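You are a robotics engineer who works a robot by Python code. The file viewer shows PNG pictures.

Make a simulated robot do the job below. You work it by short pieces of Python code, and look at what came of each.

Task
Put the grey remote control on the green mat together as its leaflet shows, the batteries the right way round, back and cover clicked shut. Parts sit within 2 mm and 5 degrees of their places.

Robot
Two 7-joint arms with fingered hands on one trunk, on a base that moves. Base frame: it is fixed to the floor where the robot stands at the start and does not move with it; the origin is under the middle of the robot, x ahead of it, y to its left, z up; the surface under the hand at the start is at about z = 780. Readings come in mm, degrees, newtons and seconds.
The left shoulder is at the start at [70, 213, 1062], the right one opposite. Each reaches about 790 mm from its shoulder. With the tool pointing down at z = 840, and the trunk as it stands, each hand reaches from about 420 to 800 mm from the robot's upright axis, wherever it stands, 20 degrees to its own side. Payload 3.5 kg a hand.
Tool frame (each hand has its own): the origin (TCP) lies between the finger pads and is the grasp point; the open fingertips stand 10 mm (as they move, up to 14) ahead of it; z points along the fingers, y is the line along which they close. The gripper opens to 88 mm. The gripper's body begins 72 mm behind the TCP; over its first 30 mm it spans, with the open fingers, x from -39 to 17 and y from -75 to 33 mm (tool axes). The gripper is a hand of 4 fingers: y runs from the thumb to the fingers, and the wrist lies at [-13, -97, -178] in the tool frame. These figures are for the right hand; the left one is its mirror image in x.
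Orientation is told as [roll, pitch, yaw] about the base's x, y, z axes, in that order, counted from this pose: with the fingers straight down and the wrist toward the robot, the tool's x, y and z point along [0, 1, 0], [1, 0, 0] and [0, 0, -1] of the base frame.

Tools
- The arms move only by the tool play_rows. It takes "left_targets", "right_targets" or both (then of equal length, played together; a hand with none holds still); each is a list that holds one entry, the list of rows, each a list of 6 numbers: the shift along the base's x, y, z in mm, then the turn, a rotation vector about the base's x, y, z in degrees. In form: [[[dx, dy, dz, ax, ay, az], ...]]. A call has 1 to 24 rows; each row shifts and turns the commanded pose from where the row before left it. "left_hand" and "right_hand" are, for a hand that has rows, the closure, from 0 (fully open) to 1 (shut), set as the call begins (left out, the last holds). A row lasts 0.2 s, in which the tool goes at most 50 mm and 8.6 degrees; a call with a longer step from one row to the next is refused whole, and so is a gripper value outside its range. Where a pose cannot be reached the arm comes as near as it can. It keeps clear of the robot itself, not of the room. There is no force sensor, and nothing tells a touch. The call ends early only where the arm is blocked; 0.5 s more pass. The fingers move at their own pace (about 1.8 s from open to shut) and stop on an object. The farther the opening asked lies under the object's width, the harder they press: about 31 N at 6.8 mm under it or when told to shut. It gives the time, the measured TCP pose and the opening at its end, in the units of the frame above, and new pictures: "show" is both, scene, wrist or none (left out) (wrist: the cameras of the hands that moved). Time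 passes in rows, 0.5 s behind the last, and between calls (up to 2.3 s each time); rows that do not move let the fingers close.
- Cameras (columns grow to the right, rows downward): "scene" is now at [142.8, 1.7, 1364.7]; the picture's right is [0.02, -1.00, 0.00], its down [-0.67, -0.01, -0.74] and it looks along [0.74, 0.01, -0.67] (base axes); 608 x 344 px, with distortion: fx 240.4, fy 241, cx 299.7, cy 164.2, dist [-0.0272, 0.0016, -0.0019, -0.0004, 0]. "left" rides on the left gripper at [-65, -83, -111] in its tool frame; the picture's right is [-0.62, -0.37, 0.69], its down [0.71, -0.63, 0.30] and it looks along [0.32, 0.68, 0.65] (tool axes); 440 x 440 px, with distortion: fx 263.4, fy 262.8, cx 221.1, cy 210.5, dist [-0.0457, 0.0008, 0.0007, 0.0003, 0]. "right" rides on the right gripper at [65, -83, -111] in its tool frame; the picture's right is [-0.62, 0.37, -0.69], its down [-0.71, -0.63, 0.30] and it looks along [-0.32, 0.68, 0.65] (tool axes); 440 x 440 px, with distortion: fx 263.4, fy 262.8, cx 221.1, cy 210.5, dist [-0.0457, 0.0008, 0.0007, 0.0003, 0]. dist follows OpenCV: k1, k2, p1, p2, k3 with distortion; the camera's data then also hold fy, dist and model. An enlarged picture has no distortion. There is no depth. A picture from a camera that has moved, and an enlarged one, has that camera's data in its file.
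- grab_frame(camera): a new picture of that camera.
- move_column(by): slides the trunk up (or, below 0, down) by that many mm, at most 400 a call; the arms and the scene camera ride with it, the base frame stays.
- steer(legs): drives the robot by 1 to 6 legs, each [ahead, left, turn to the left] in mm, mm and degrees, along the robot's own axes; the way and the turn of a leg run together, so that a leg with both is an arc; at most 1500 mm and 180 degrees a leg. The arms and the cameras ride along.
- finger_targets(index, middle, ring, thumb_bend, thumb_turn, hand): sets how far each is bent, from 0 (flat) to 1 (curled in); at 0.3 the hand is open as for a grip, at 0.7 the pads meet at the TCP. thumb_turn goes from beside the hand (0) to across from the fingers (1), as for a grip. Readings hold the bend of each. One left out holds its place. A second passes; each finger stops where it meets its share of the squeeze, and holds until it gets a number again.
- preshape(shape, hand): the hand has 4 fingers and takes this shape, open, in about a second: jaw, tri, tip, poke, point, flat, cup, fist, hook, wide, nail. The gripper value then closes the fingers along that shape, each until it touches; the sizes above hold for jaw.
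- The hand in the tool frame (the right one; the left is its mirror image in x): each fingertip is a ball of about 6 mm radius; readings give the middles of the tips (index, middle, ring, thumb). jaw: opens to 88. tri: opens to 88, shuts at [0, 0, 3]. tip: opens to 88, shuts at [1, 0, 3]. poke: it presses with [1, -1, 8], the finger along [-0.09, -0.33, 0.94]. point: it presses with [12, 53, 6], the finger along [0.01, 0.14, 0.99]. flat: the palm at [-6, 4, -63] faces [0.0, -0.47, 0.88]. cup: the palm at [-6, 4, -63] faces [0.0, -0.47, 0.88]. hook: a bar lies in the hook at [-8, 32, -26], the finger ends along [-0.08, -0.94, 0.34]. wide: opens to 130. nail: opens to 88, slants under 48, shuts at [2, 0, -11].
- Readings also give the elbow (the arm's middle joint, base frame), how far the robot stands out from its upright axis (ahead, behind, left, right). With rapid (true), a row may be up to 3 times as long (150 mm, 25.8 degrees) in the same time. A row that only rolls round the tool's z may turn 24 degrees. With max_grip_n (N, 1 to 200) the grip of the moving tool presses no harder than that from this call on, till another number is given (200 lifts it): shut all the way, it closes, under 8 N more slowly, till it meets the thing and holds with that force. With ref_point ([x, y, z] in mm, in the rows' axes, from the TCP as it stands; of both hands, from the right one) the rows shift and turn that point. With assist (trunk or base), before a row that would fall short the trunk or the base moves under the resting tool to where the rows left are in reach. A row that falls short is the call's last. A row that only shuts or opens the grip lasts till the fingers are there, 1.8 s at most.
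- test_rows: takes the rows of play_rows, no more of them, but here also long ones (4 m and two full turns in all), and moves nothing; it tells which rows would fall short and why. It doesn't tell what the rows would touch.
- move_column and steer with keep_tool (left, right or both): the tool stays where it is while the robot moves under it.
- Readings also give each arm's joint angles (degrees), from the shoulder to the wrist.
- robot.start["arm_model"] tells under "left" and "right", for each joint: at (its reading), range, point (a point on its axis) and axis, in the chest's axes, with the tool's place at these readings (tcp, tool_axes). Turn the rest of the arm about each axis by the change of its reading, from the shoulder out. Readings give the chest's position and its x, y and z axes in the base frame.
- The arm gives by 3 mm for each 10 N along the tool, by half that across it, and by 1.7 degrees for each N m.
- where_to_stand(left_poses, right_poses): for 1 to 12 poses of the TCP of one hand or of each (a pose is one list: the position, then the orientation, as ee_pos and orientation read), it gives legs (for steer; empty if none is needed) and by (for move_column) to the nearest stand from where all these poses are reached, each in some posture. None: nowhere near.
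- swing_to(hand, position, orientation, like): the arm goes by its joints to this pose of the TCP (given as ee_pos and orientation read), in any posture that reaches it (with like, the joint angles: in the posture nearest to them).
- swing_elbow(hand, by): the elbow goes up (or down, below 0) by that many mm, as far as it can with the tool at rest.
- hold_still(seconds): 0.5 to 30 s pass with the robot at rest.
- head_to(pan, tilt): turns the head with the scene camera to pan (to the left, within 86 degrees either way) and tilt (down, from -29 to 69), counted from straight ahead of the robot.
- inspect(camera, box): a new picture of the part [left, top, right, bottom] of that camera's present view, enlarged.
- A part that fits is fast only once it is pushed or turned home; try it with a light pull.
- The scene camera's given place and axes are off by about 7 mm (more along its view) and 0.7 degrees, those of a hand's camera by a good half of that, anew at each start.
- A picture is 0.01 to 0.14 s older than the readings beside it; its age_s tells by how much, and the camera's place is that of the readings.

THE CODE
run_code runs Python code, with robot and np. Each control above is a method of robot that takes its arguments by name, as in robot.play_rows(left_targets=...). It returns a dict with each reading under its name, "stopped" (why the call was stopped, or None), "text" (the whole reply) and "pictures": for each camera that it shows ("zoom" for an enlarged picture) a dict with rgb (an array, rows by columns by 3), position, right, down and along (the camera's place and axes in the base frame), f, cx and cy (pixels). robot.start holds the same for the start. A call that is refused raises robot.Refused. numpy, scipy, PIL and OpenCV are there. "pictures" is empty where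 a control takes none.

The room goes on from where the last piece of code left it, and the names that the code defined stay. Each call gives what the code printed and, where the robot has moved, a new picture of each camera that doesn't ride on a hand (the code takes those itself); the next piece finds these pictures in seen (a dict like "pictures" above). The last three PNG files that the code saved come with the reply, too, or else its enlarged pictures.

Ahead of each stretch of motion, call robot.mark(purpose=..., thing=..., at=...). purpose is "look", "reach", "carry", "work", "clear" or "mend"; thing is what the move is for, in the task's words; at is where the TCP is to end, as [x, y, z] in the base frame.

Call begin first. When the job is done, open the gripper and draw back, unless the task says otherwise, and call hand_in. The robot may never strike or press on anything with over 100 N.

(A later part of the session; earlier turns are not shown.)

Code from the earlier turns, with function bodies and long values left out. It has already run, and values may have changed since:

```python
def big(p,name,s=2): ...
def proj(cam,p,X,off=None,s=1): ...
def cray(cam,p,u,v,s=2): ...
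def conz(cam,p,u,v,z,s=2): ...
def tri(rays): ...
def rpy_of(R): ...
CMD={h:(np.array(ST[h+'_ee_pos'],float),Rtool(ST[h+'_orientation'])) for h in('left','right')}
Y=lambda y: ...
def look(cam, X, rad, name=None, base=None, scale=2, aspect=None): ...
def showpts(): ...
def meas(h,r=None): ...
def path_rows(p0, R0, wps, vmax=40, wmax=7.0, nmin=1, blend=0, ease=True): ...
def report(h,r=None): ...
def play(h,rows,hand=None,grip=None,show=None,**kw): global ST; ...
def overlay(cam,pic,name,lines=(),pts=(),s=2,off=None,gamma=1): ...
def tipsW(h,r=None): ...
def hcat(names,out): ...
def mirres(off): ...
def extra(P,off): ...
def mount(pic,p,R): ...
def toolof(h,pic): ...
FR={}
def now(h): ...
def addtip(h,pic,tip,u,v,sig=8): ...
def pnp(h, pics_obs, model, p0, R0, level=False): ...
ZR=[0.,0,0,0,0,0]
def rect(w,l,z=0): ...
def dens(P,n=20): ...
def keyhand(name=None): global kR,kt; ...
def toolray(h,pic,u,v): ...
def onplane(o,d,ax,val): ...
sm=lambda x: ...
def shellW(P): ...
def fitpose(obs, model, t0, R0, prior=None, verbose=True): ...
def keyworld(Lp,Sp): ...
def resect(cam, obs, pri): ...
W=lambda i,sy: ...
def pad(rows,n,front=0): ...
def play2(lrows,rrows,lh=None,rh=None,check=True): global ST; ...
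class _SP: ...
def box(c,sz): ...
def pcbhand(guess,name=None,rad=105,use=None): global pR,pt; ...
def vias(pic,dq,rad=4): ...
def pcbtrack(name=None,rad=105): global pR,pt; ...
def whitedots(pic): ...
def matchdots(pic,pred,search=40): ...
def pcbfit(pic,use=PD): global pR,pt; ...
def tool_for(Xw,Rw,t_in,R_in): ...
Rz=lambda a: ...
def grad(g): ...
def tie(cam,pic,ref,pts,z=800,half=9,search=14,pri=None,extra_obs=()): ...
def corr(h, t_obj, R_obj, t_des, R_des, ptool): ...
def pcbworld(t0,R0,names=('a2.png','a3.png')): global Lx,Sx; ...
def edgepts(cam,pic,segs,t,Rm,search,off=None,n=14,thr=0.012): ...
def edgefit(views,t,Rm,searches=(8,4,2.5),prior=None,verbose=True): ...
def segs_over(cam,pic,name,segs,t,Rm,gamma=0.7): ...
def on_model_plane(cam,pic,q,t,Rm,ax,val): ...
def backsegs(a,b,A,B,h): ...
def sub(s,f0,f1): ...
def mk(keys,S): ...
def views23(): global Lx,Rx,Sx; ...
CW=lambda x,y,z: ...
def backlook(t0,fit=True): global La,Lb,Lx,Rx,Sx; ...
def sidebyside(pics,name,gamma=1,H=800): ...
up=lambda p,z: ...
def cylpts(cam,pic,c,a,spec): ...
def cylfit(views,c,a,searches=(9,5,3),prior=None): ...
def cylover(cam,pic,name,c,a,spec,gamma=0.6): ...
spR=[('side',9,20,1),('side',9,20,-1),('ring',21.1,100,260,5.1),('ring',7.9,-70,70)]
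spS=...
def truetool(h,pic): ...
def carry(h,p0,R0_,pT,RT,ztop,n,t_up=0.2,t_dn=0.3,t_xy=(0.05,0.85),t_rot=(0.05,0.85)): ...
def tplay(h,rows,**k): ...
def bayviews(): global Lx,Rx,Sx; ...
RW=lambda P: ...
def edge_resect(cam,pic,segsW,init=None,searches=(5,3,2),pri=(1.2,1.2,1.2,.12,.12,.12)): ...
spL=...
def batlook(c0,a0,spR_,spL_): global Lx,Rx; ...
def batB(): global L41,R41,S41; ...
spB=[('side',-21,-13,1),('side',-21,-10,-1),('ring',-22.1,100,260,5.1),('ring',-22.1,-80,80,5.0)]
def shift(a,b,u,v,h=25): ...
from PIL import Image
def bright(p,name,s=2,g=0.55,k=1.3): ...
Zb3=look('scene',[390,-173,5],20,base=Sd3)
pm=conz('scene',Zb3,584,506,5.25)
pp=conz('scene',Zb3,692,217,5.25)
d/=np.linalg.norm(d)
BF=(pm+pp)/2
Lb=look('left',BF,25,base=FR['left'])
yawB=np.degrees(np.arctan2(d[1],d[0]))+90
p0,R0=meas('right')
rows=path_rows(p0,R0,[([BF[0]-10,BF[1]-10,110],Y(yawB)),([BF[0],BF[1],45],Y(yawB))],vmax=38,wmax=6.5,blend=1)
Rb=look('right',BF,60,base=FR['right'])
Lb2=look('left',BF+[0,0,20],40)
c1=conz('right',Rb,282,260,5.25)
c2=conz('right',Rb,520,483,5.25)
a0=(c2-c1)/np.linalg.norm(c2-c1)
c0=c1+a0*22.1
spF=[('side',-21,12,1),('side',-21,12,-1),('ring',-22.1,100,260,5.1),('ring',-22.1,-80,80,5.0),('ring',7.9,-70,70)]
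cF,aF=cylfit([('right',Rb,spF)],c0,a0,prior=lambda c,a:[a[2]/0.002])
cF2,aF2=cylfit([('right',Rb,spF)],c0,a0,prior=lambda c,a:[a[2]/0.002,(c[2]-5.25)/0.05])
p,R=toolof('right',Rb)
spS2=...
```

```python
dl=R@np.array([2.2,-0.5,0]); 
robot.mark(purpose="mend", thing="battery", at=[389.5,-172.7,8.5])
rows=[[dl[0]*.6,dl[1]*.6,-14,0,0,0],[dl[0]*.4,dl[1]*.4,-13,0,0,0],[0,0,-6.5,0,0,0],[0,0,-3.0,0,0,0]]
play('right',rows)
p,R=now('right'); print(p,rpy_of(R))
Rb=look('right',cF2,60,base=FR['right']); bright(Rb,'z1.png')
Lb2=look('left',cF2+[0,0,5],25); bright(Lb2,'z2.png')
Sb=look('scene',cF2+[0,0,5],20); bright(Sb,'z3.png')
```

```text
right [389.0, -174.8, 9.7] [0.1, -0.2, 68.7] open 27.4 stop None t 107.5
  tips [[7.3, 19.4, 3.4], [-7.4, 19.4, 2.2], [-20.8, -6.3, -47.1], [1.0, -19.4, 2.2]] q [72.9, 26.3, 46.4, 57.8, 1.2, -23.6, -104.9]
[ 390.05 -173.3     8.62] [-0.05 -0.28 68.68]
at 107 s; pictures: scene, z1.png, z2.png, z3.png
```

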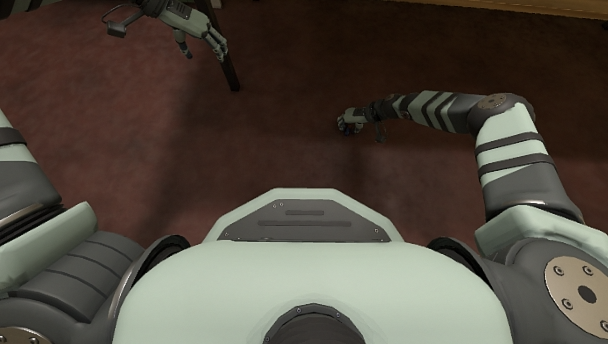

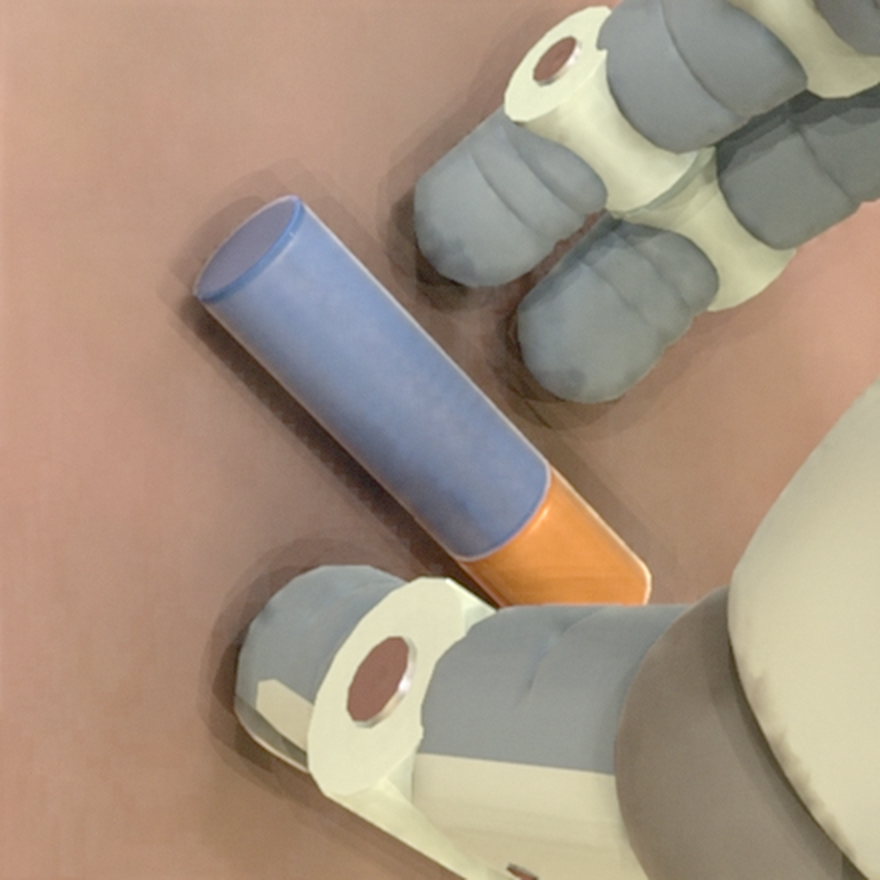

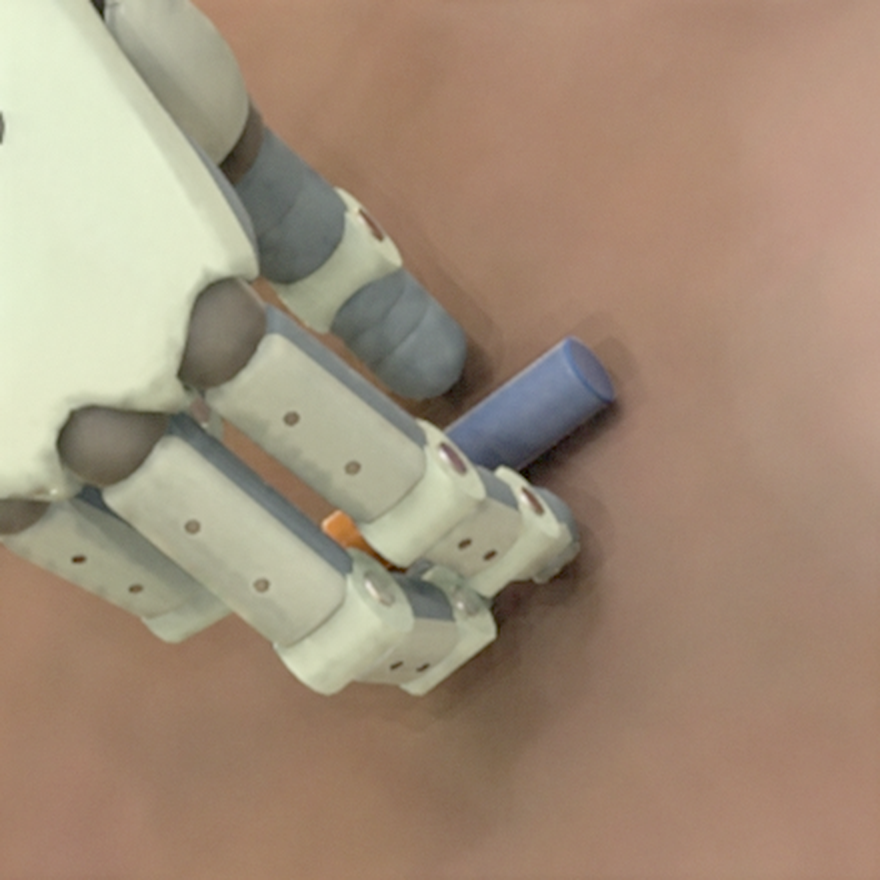

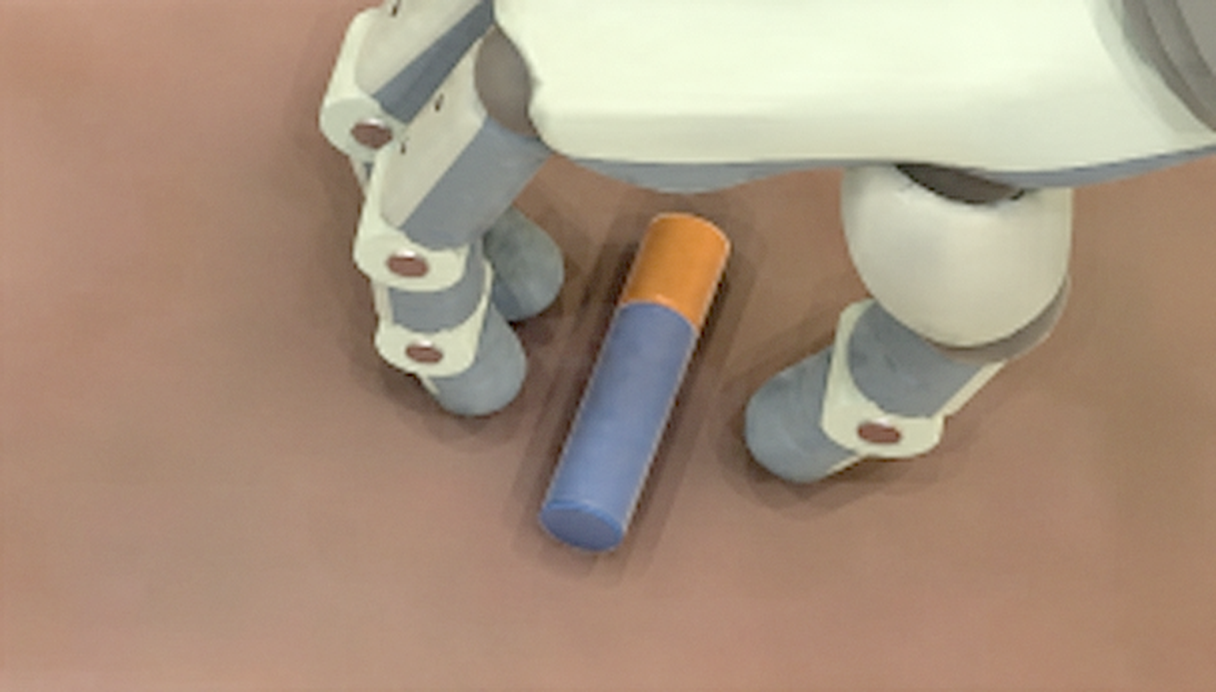

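```python
spG=[('side',-21,20,1),('side',-21,20,-1),('ring',-22.1,100,260,5.1),('ring',-22.1,-80,80,5.0),('ring',7.9,-70,70)]
c1=conz('right',Rb,250,248,5.25); c2=conz('right',Rb,508,515,5.25); a0=(c2-c1)/np.linalg.norm(c2-c1); c0=c1+a0*22.1
spG=[('side',-21,8,1),('side',-21,8,-1),('ring',-22.1,100,260,5.1),('ring',-22.1,-80,80,5.0),('ring',7.9,-70,70)]
cG,aG=cylfit([('right',Rb,spG)],c0,a0,prior=lambda c,a:[a[2]/0.002])
cG2,aG2=cylfit([('right',Rb,spG)],c0,a0,prior=lambda c,a:[a[2]/0.002,(c[2]-5.25)/0.05])
p,R=toolof('right',Rb); print('tool',p,'in tool',R.T@(cG-p),R.T@(cG2-p))
# tips by stereo, each camera shifted so that the battery's minus end agrees
def shifted(cam,pic,u,v,ub,vb,Xb):
    o,d=cray(cam,pic,ub,vb); s=(Xb-o)-d*((Xb-o)@d); o2,d2=cray(cam,pic,u,v); return o2+s,d2
Xb=cG2-aG2*22.1
print('index',tri([shifted('right',Rb,481,220,250,248,Xb),shifted('scene',Sb,476,365,581,526,Xb)]))
print('thumb',tri([shifted('left',Lb2,424,354,589,370,Xb),shifted('scene',Sb,801,425,581,526,Xb)]))
print(tipsW('right'))
```

```text
cylfit n 37 med px 0.22 [ 387.92 -173.51    5.78] yaw -21.44 rise 0.07
cylfit n 37 med px 0.4 [ 388.26 -173.26    5.29] yaw -21.59 rise 0.18
tool [ 390.05 -173.3     8.62] in tool [ 1.91 -0.98  2.83] [ 1.68 -0.62  3.33]
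index (array([ 389.44, -153.32,    5.65]), [np.float64(0.21774283169243877), np.float64(0.2177428316924893)])
thumb (array([ 380.94, -192.69,    6.14]), [np.float64(0.3603161654705755), np.float64(0.3603161654706168)])
[array([ 389.24, -154.06,    6.38]), array([ 402.94, -159.4 ,    7.55]), array([ 406.11, -188.41,   56.74]), array([ 381.02, -192.5 ,    7.43])]
at 107 s; pictures: none, as the robot has not moved
```

```python
robot.mark(purpose="mend", thing="battery", at=[389.5,-173.3,8.6])
play('right',[ZR,ZR,ZR],hand=0.925,grip=6)
p,R=now('right'); print(p,rpy_of(R))
Rb=look('right',cG2,60,base=FR['right']); bright(Rb,'z1.png')
Sb=look('scene',cG2+[0,0,5],20); bright(Sb,'z3.png')
```

```text
right [389.3, -175.9, 10.3] [-0.1, 0.2, 68.6] open 9.4 stop None t 108.6
  tips [[6.5, 8.2, 3.2], [-7.3, 7.8, 1.8], [-21.0, -5.9, -48.2], [1.7, -12.3, 3.2]] q [73.2, 26.3, 46.2, 57.9, 1.5, -23.5, -104.8]
[ 392.1  -177.18   10.18] [-0.09  0.19 68.56]
at 109 s; pictures: scene, z1.png, z3.png
```

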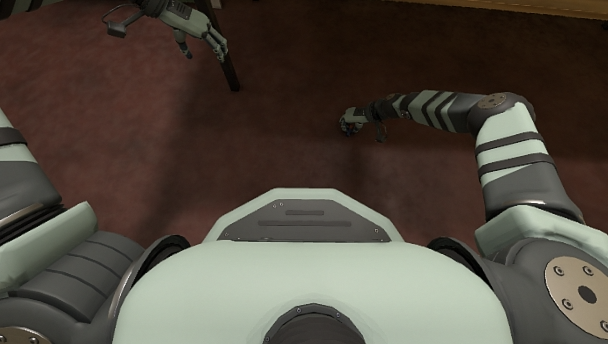

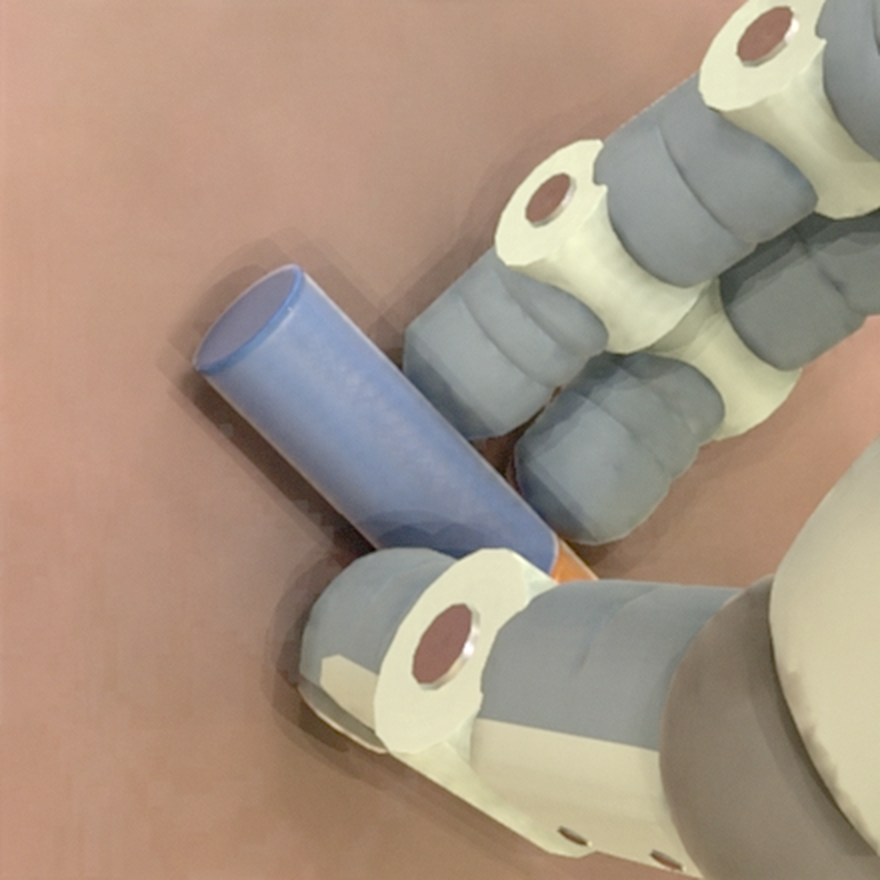

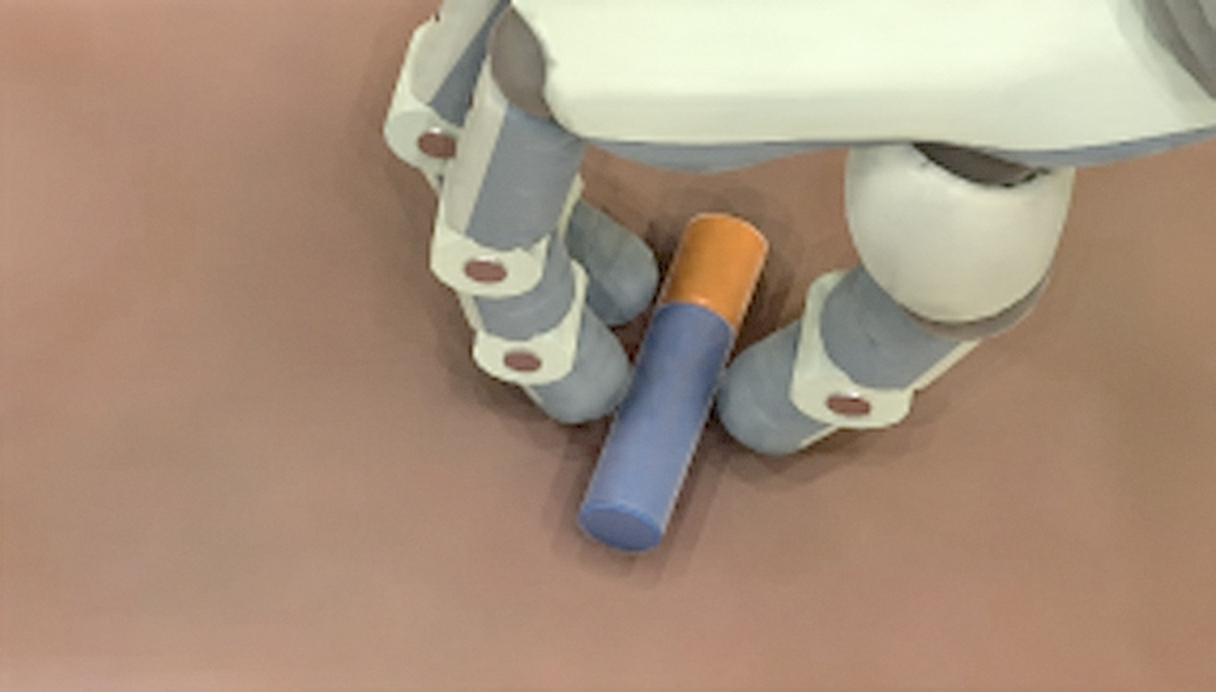

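```python
robot.mark(purpose="mend", thing="battery", at=[389.5,-174,30])
play('right',[[0,0,2,0,0,0],[0,0,4,0,0,0],[0,0,7,0,0,0],[0,0,7,0,0,0]])
p,R=now('right'); print(p,rpy_of(R))
Rb=look('right',p+R@[2,0,3],60,base=FR['right']); bright(Rb,'z1.png')
Sb=look('scene',p+R@[2,0,0],20); bright(Sb,'z3.png')
Lb2=look('left',p+R@[2,0,0],25); bright(Lb2,'z2.png')
```

```text
right [386.1, -172.4, 26.9] [-0.1, -0.1, 68.6] open 8.0 stop None t 109.8
  tips [[6.5, 8.2, 3.2], [-8.4, 9.0, 3.3], [-21.2, -4.2, -54.3], [-0.1, -10.7, 2.4]] q [76.7, 28.3, 45.6, 63.5, 2.3, -21.6, -104.3]
[ 387.99 -173.51   26.91] [ 0.01 -0.12 68.71]
at 110 s; pictures: scene, z1.png, z3.png, z2.png
```

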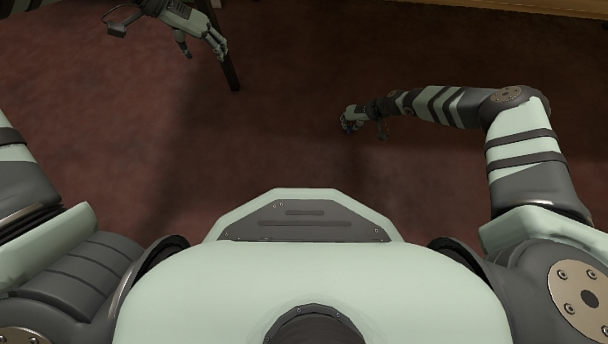

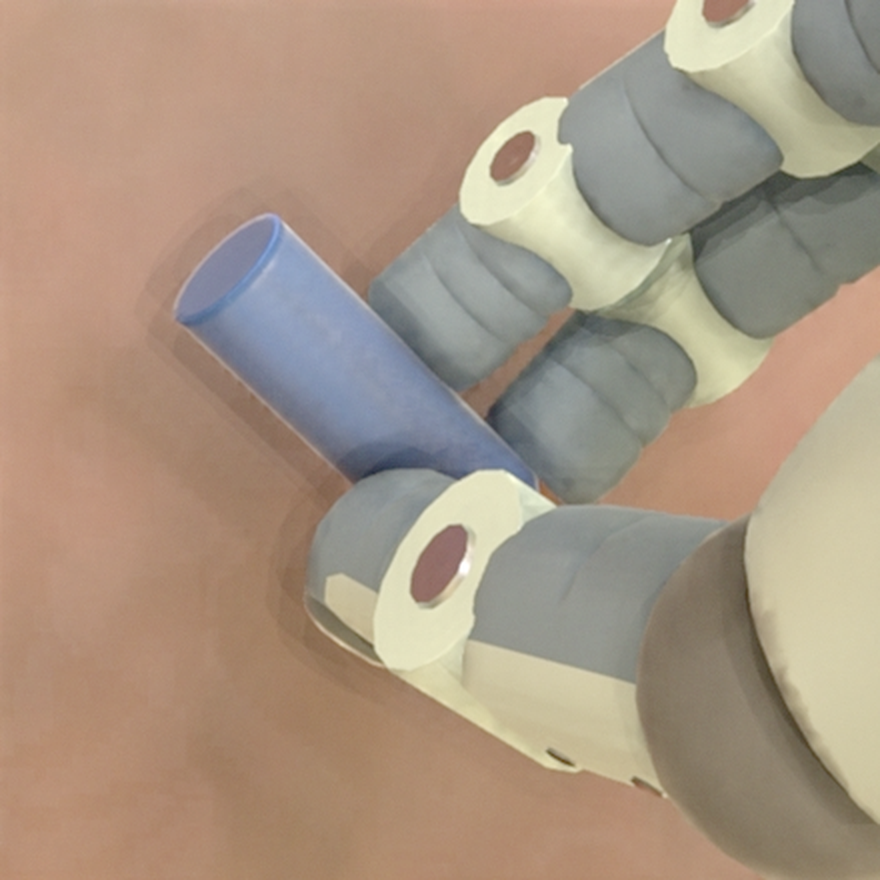

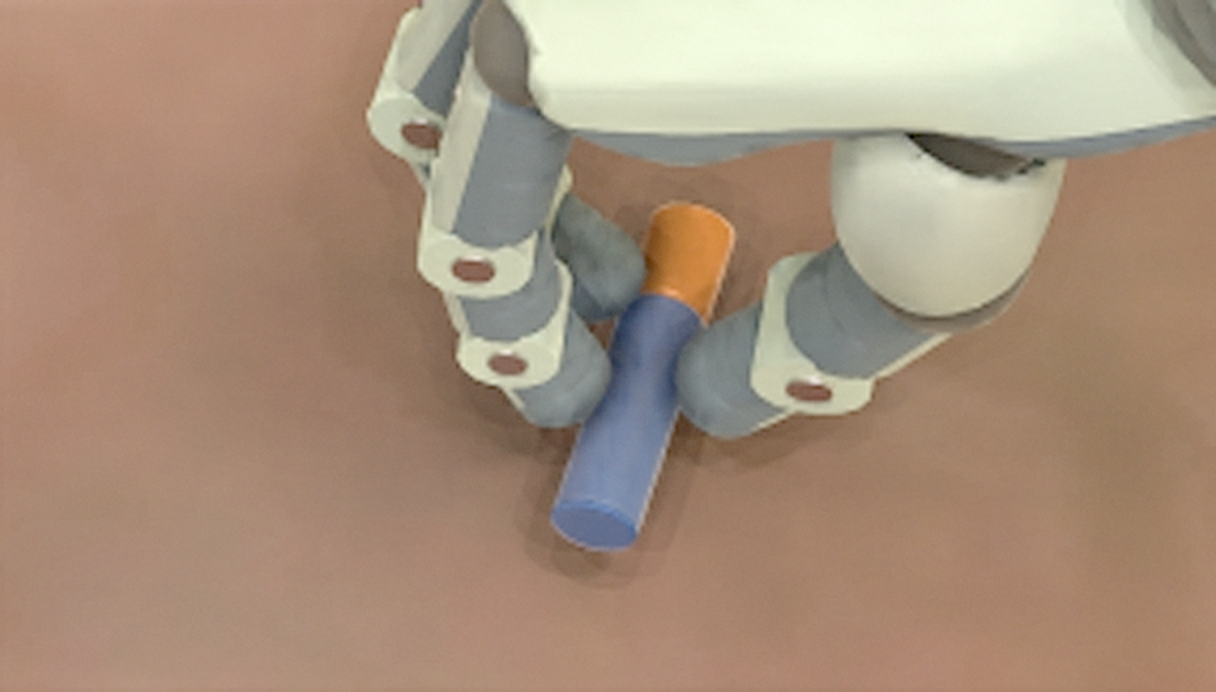

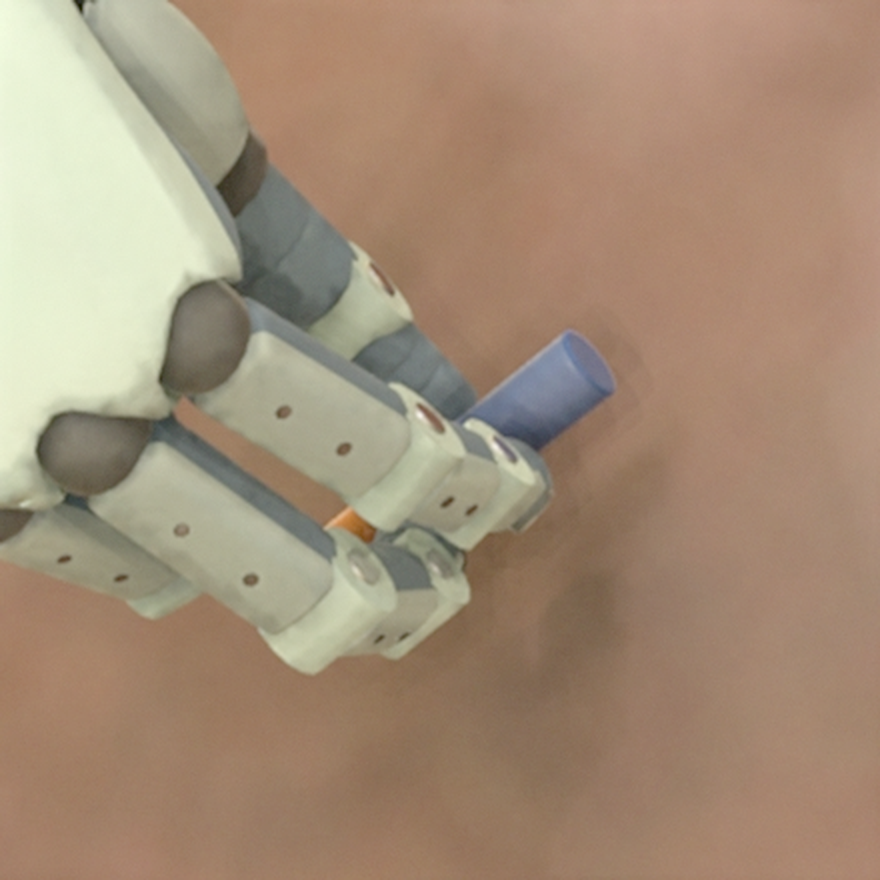

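```python
p,R=toolof('right',Rb)
spH=[('side',-21,0,1),('side',-21,0,-1),('ring',-22.1,100,260,5.1),('ring',-22.1,-80,80,5.0)]
zc=p[2]-4.5
c1=conz('right',Rb,229,270,zc); a0=-R[:,0]; c0=c1+a0*22.1
cH,aH=cylfit([('right',Rb,spH)],c0,a0,prior=lambda c,a:[a[2]/0.03])
print('mono in tool',R.T@(cH-p),R.T@aH); cylover('right',Rb,'a1.png',cH,aH,spH)
# stereo with the scene and left cameras tied at the joint screws of the hand
def shifted(cam,pic,u,v,ub,vb,Xb):
    o,d=cray(cam,pic,ub,vb); s=(Xb-o)-d*((Xb-o)@d); o2,d2=cray(cam,pic,u,v); return o2+s,d2
Xi,e=tri([cray('right',Rb,514,158),cray('scene',Sb,507,363),cray('left',Lb2,505,447)]); print('index screw',R.T@(Xi-p),e)
Xi,e=tri([cray('right',Rb,514,158),cray('left',Lb2,505,447)]); print('index screw',R.T@(Xi-p),e)
Xm,e=tri([shifted('right',Rb,229,270,514,158,Xi),shifted('scene',Sb,594,524,507,363,Xi),shifted('left',Lb2,588,363,505,447,Xi)]); print('minus end',R.T@(Xm-p),e)
Xs,e=tri([shifted('right',Rb,441,566,514,158,Xi),shifted('scene',Sb,809,390,507,363,Xi),shifted('left',Lb2,381,277,505,447,Xi)]); print('thumb screw',R.T@(Xs-p),e)
```

```text
cylfit n 29 med px 0.23 [ 386.36 -173.45   21.1 ] yaw -20.99 rise 1.7
mono in tool [ 1.54 -0.55  5.8 ] [-1.    0.01 -0.03]
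index screw [14.25 14.06 -8.84] [np.float64(0.7361034405528079), np.float64(1.0173028105110373), np.float64(0.42559274315098294)]
index screw [14.61 14.51 -8.59] [np.float64(0.2300055427211246), np.float64(0.2300055427210625)]
minus end [23.43 -1.84  4.99] [np.float64(0.1871652529579412), np.float64(0.09657622881309776), np.float64(0.2827438632609168)]
thumb screw [  7.78 -19.83 -13.73] [np.float64(0.07590329023192238), np.float64(0.12056802773184318), np.float64(0.052194148792214706)]
at 110 s; pictures: a1.png
```

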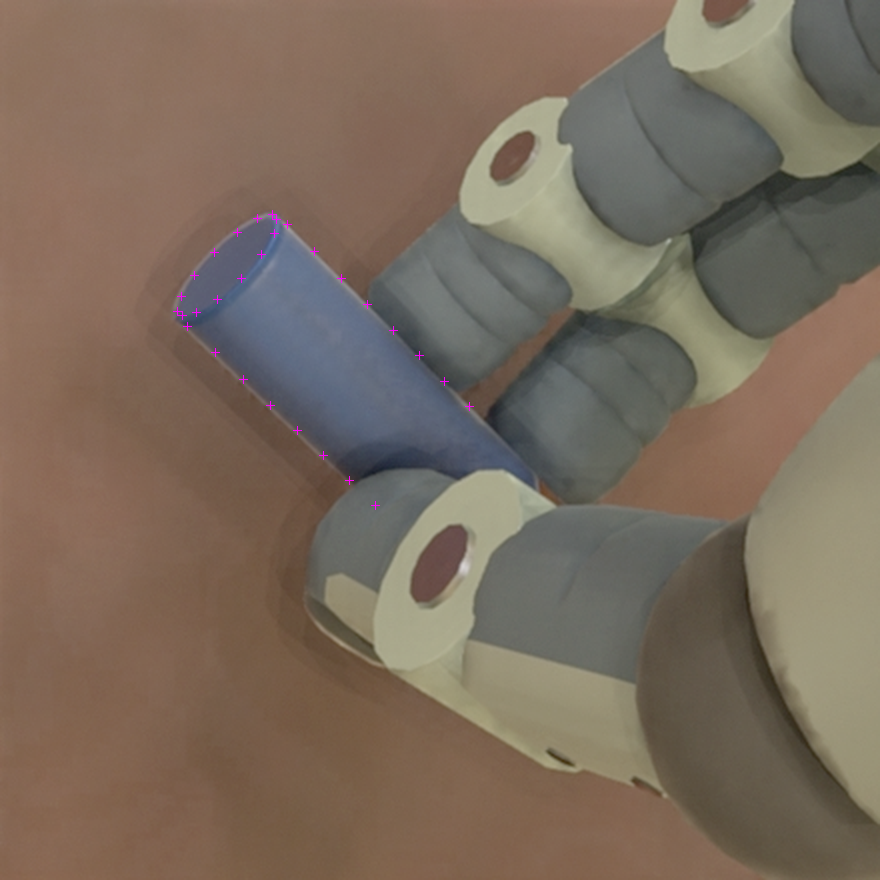

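```python
def inhand(name=None,c_in=None):
    p,R=now('right'); z=robot.inspect(camera='right',box=[150,230,250,330])['pictures']['zoom']; p,R=toolof('right',z)
    c_in=np.array(c_in if c_in is not None else CIN[0]); a_in=np.array(CIN[1])
    c,a=cylfit([('right',z,spH)],p+R@c_in,R@a_in,prior=lambda c,a:[(R.T@a)[2]/0.05])
    if name: cylover('right',z,name,c,a,spH)
    print('in tool',R.T@(c-p),R.T@a,'minus end px',proj('right',z,c-a*22.1)); return z
p,R=toolof('right',Rb); CIN=(R.T@(cH-p),R.T@aH)
H0=inhand('a1.png')
ST=robot.hold_still(seconds=3); report('right')
H1=inhand('a2.png')
```

```text
cylfit n 25 med px 0.23 [ 386.51 -173.31   20.87] yaw -20.73 rise 1.67
in tool [ 1.45 -0.36  6.03] [-1.    0.01 -0.03] minus end px [141.01  23.83]
right [386.3, -172.3, 27.0] [-0.1, -0.2, 68.6] open 8.7 stop None t 112.8
  tips [[6.9, 7.1, 3.6], [-7.8, 8.6, 2.2], [-21.6, -2.9, -55.8], [1.2, -11.6, 2.0]] q [76.6, 28.3, 45.6, 63.4, 2.3, -21.6, -104.3]
cylfit n 24 med px 0.17 [ 386.49 -173.36   20.79] yaw -22.05 rise 2.07
in tool [ 1.56 -0.7   6.18] [-1.   -0.01 -0.04] minus end px [139.69  22.86]
at 113 s; pictures: scene, a1.png, a2.png
```

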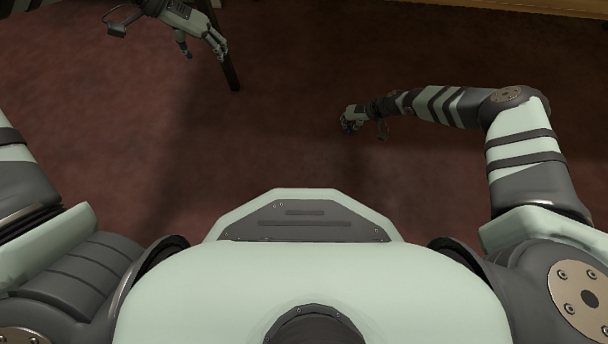

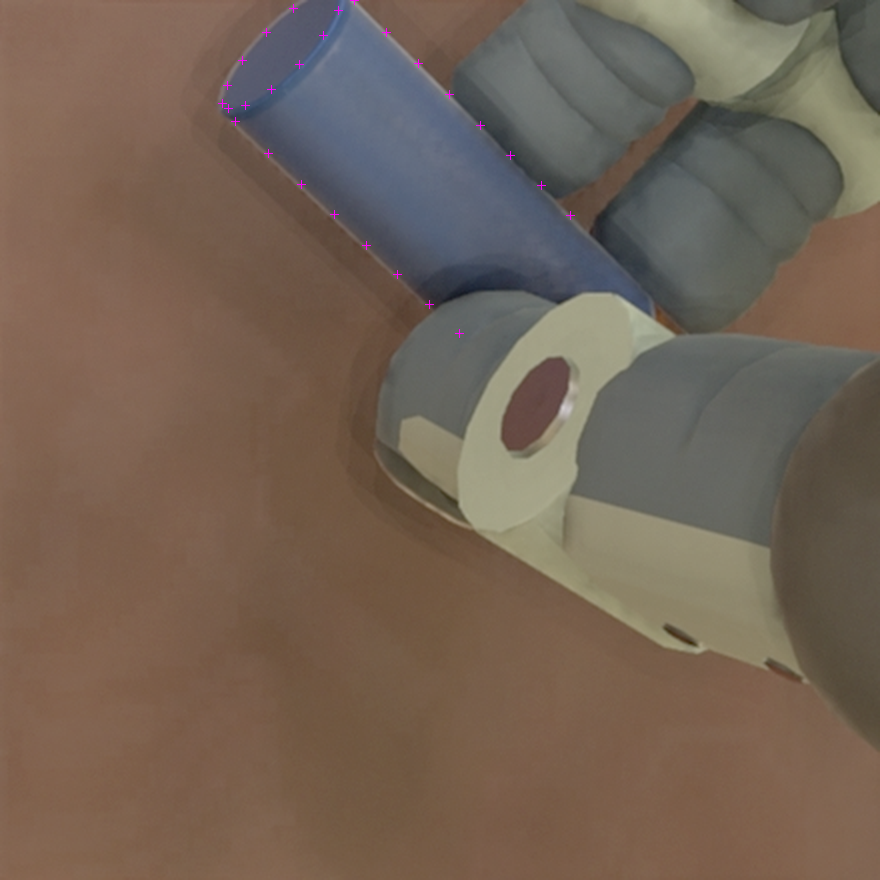

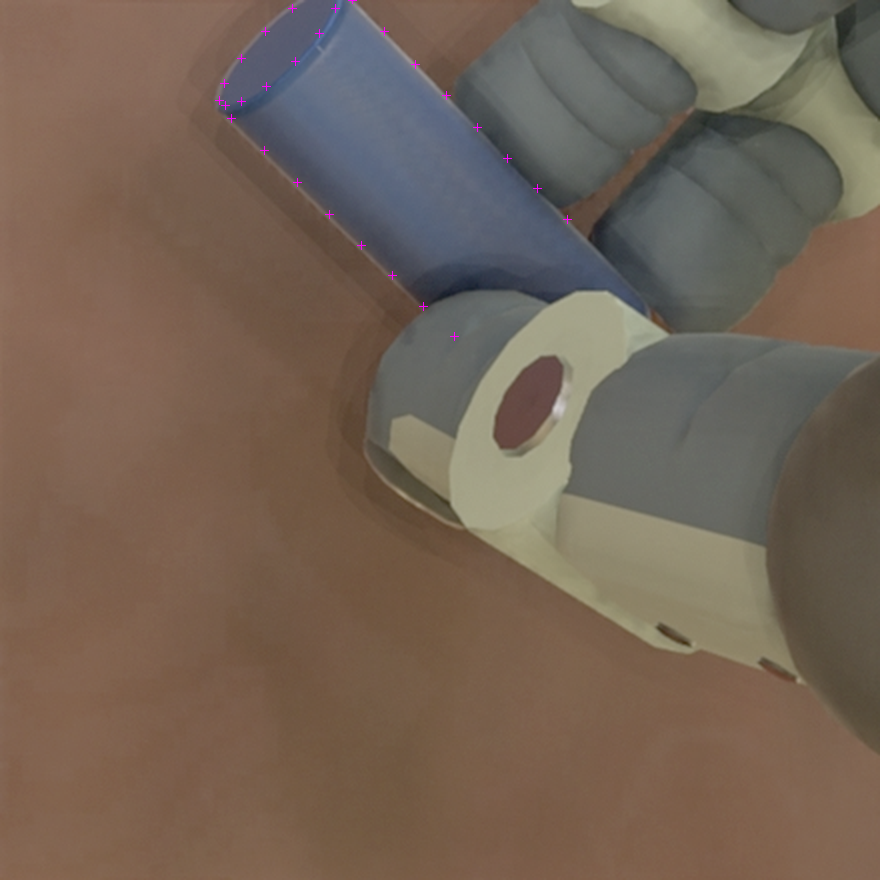

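```python
def snap():
    z=robot.inspect(camera='right',box=[160,205,260,305])['pictures']['zoom']; return z
def inhand(name=None,z=None):
    z=z or snap(); p,R=toolof('right',z)
    c,a=cylfit([('right',z,spH)],p+R@CIN[0],R@CIN[1],prior=lambda c,a:[(R.T@a)[2]/0.05])
    if name: cylover('right',z,name,c,a,spH)
    print('   in tool',R.T@(c-p),R.T@a,'minus end px',proj('right',z,c-a*22.1)); return z
H1=inhand('a1.png')
ST=robot.hold_still(seconds=4); report('right')
H2=inhand('a2.png')
d=np.clip(128+3*(H2['rgb'].astype(float)-H1['rgb']*H2['rgb'].mean()/H1['rgb'].mean()),0,255).astype(np.uint8); Image.fromarray(d).resize((880,880)).save('d.png')
```

```text
cylfit n 29 med px 0.26 [ 386.24 -173.56   21.16] yaw -22.12 rise 2.02
   in tool [ 1.72 -0.98  5.81] [-1.   -0.01 -0.04] minus end px [ 94.73 132.1 ]
right [386.3, -172.3, 27.0] [-0.1, -0.2, 68.6] open 8.8 stop None t 116.8
  tips [[6.9, 7.1, 3.6], [-7.8, 8.6, 2.2], [-21.6, -2.9, -55.8], [1.2, -11.6, 2.0]] q [76.6, 28.3, 45.6, 63.4, 2.3, -21.6, -104.4]
cylfit n 29 med px 0.21 [ 386.11 -173.67   20.94] yaw -19.96 rise 0.15
   in tool [ 1.81 -1.13  5.93] [-1.    0.02 -0.  ] minus end px [ 93.46 135.84]
at 117 s; pictures: scene, a1.png, a2.png, d.png
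```

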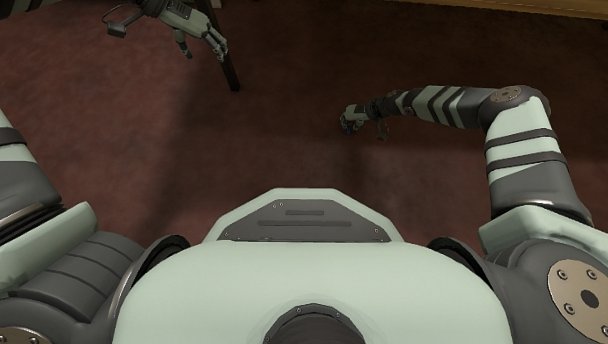

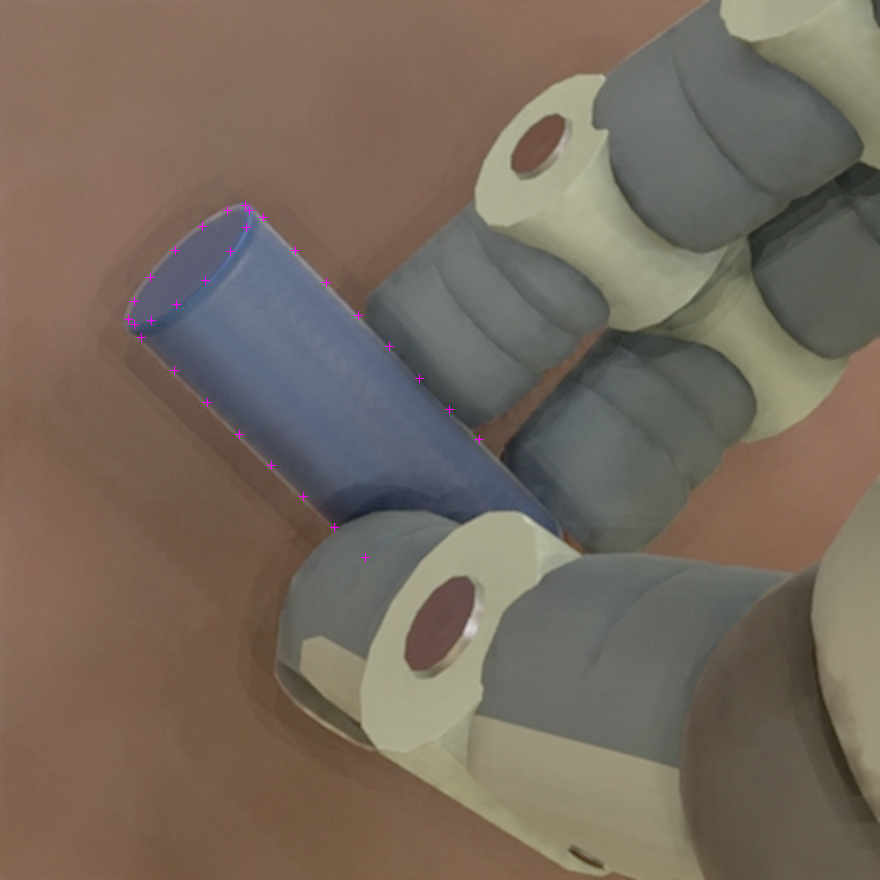

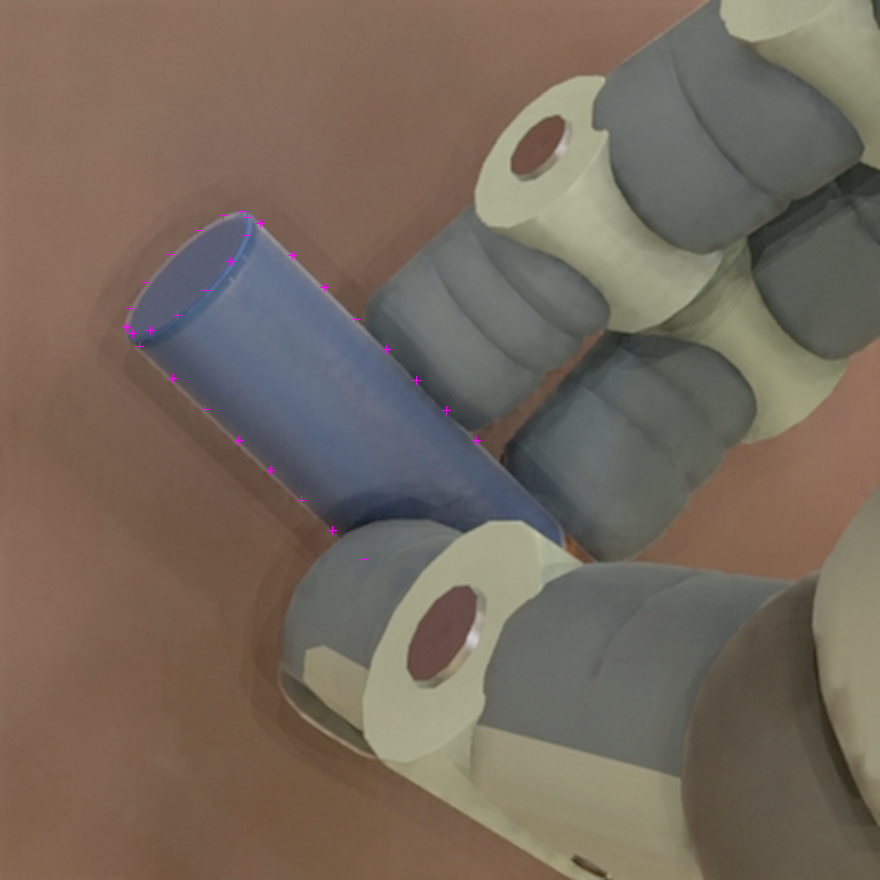

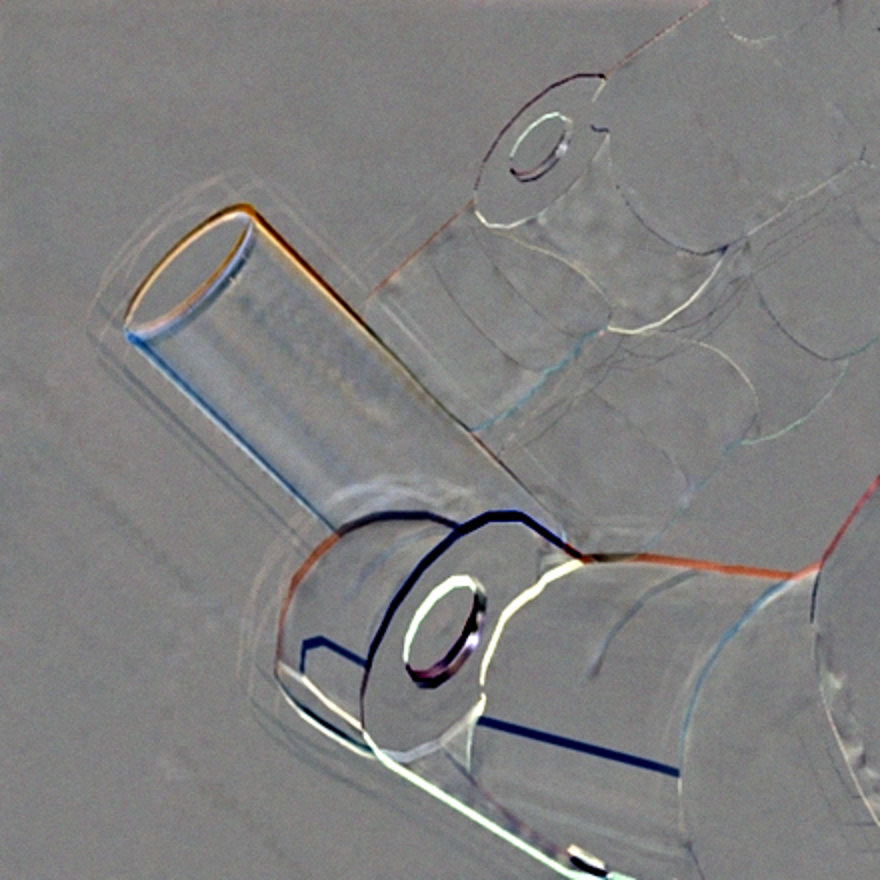

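```python
p0,R0=meas('right')
rows=path_rows(p0,R0,[([380,-150,120],Y(55)),([355,0,290],Y(12)),([345,85,335],Y(-4))],vmax=32,wmax=5.5,blend=2)
print(len(rows)); t=robot.test_rows(right_targets=[rows]); print(t['text'])
if 'every row' in t['text']:
    robot.mark(purpose="mend", thing="battery", at=[345,85,335])
    play('right',rows); print(ST['right_elbow'],ST['left_ee_pos'],ST['chest position'])
    H3=inhand('a2.png')
```

```text
16
every row is in reach
right fingertips at the last pose, as now bent (base frame): [[355.0, 90.0, 332.0], [355.0, 75.0, 333.0], [344.0, 63.0, 390.0], [337.0, 85.0, 333.0]]
right [348.1, 83.6, 334.2] [-0.1, 0.2, -3.8] open 8.8 stop None t 120.5
  tips [[6.9, 7.1, 3.6], [-7.8, 8.6, 2.2], [-21.6, -2.9, -55.8], [1.2, -11.6, 2.0]] q [121.1, -14.5, 68.9, 85.9, 72.2, 3.8, 14.0]
[175.9, -131.0, 646.9] [394.4, 212.7, 340.2] [-138.0, -13.1, 510.7]
cylfit n 29 med px 0.19 [345.83  85.76 329.35] yaw -93.69 rise 1.44
   in tool [ 1.55 -1.24  6.12] [-1.    0.   -0.02] minus end px [ 92.77 136.91]
at 120 s; pictures: scene, a2.png
```

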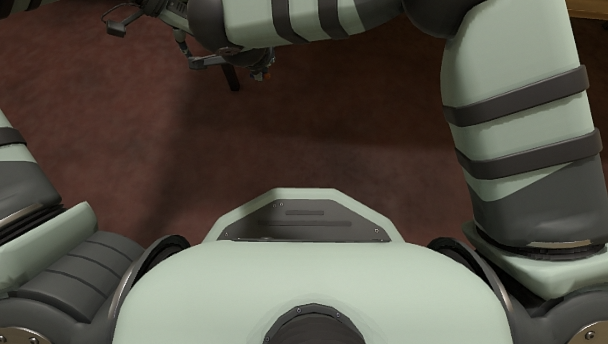

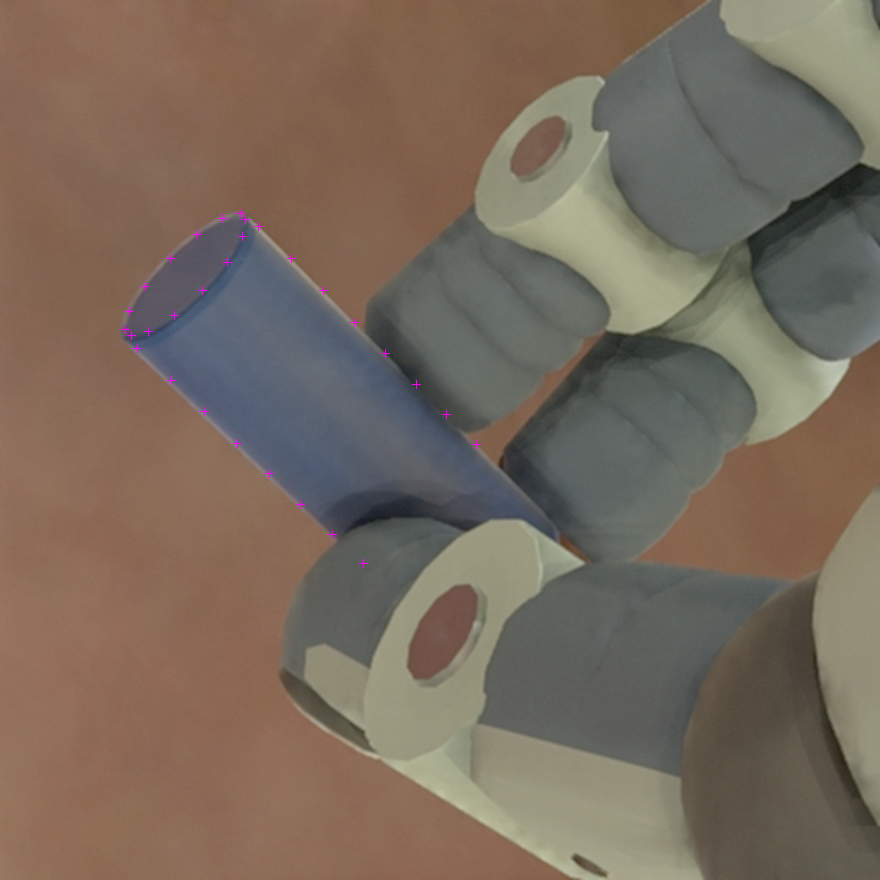

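```python
robot.mark(purpose="mend", thing="battery", at=[346,85,884])
ST=robot.move_column(by=400); print(ST['stopped'],ST['right_ee_pos'],ST['left_ee_pos'],ST['right_opening'],ST['time'])
H4=inhand('a1.png')
if not ST['stopped']:
    ST=robot.move_column(by=150); print(ST['text'])
    H5=inhand('a2.png')
```

```text
None [348.9, 83.3, 734.1] [395.9, 213.4, 737.8] 8.8 125.9
cylfit n 28 med px 0.26 [346.77  86.78 727.79] yaw -93.17 rise 0.95
   in tool [ 1.89 -1.71  5.57] [-1.    0.01 -0.01] minus end px [ 92.1 137.2]
time: 128.3
left_ee_pos: [395.2, 213.2, 888.2]
left_orientation: [0.2, -0.4, -93.9]
left_opening: 64.5
left_shape: tri
left_bend: [0.41, 0.43, 0.95, 0.4, 0.99]
left_fingertips: [[-6.5, 37.0, 4.5], [7.3, 35.5, 2.9], [20.6, -5.3, -47.5], [0.6, -38.5, 3.4]]
left_joint angles: [129.2, 31.7, 18.5, 79.1, -4.2, -60.9, -100.3]
left_elbow: [145.4, 344.6, 1199.2]
right_ee_pos: [349.6, 85.3, 882.3]
right_orientation: [0.0, 0.3, -3.8]
right_opening: 8.8
right_shape: tri
right_bend: [0.7, 0.69, 1.0, 0.65, 1.0]
right_fingertips: [[6.9, 7.1, 3.6], [-7.8, 8.6, 2.2], [-21.6, -2.9, -55.8], [1.2, -11.6, 2.0]]
right_joint angles: [121.8, -14.5, 68.7, 86.3, 71.8, 3.2, 14.2]
right_elbow: [174.0, -128.2, 1199.8]
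trunk travel left (down, up): [-625.0, 215.0]
robot x, y, heading: [-135.7, -13.8, -0.3]
stands out: [595.0, 265.0, 433.0, 276.0]
chest position: [-134.2, -11.9, 1057.4]
chest axes: [[1.0, -0.0016, -0.0038], [0.0016, 1.0, -0.0018], [0.0038, 0.0018, 1.0]]
head pan, tilt: [0.0, 68.7]
cylfit n 28 med px 0.3 [346.2   86.82 877.86] yaw -93.26 rise 0.93
   in tool [ 1.83 -1.72  5.64] [-1.    0.01 -0.02] minus end px [ 92.35 137.33]
at 128 s; pictures: scene, a1.png, a2.png
```

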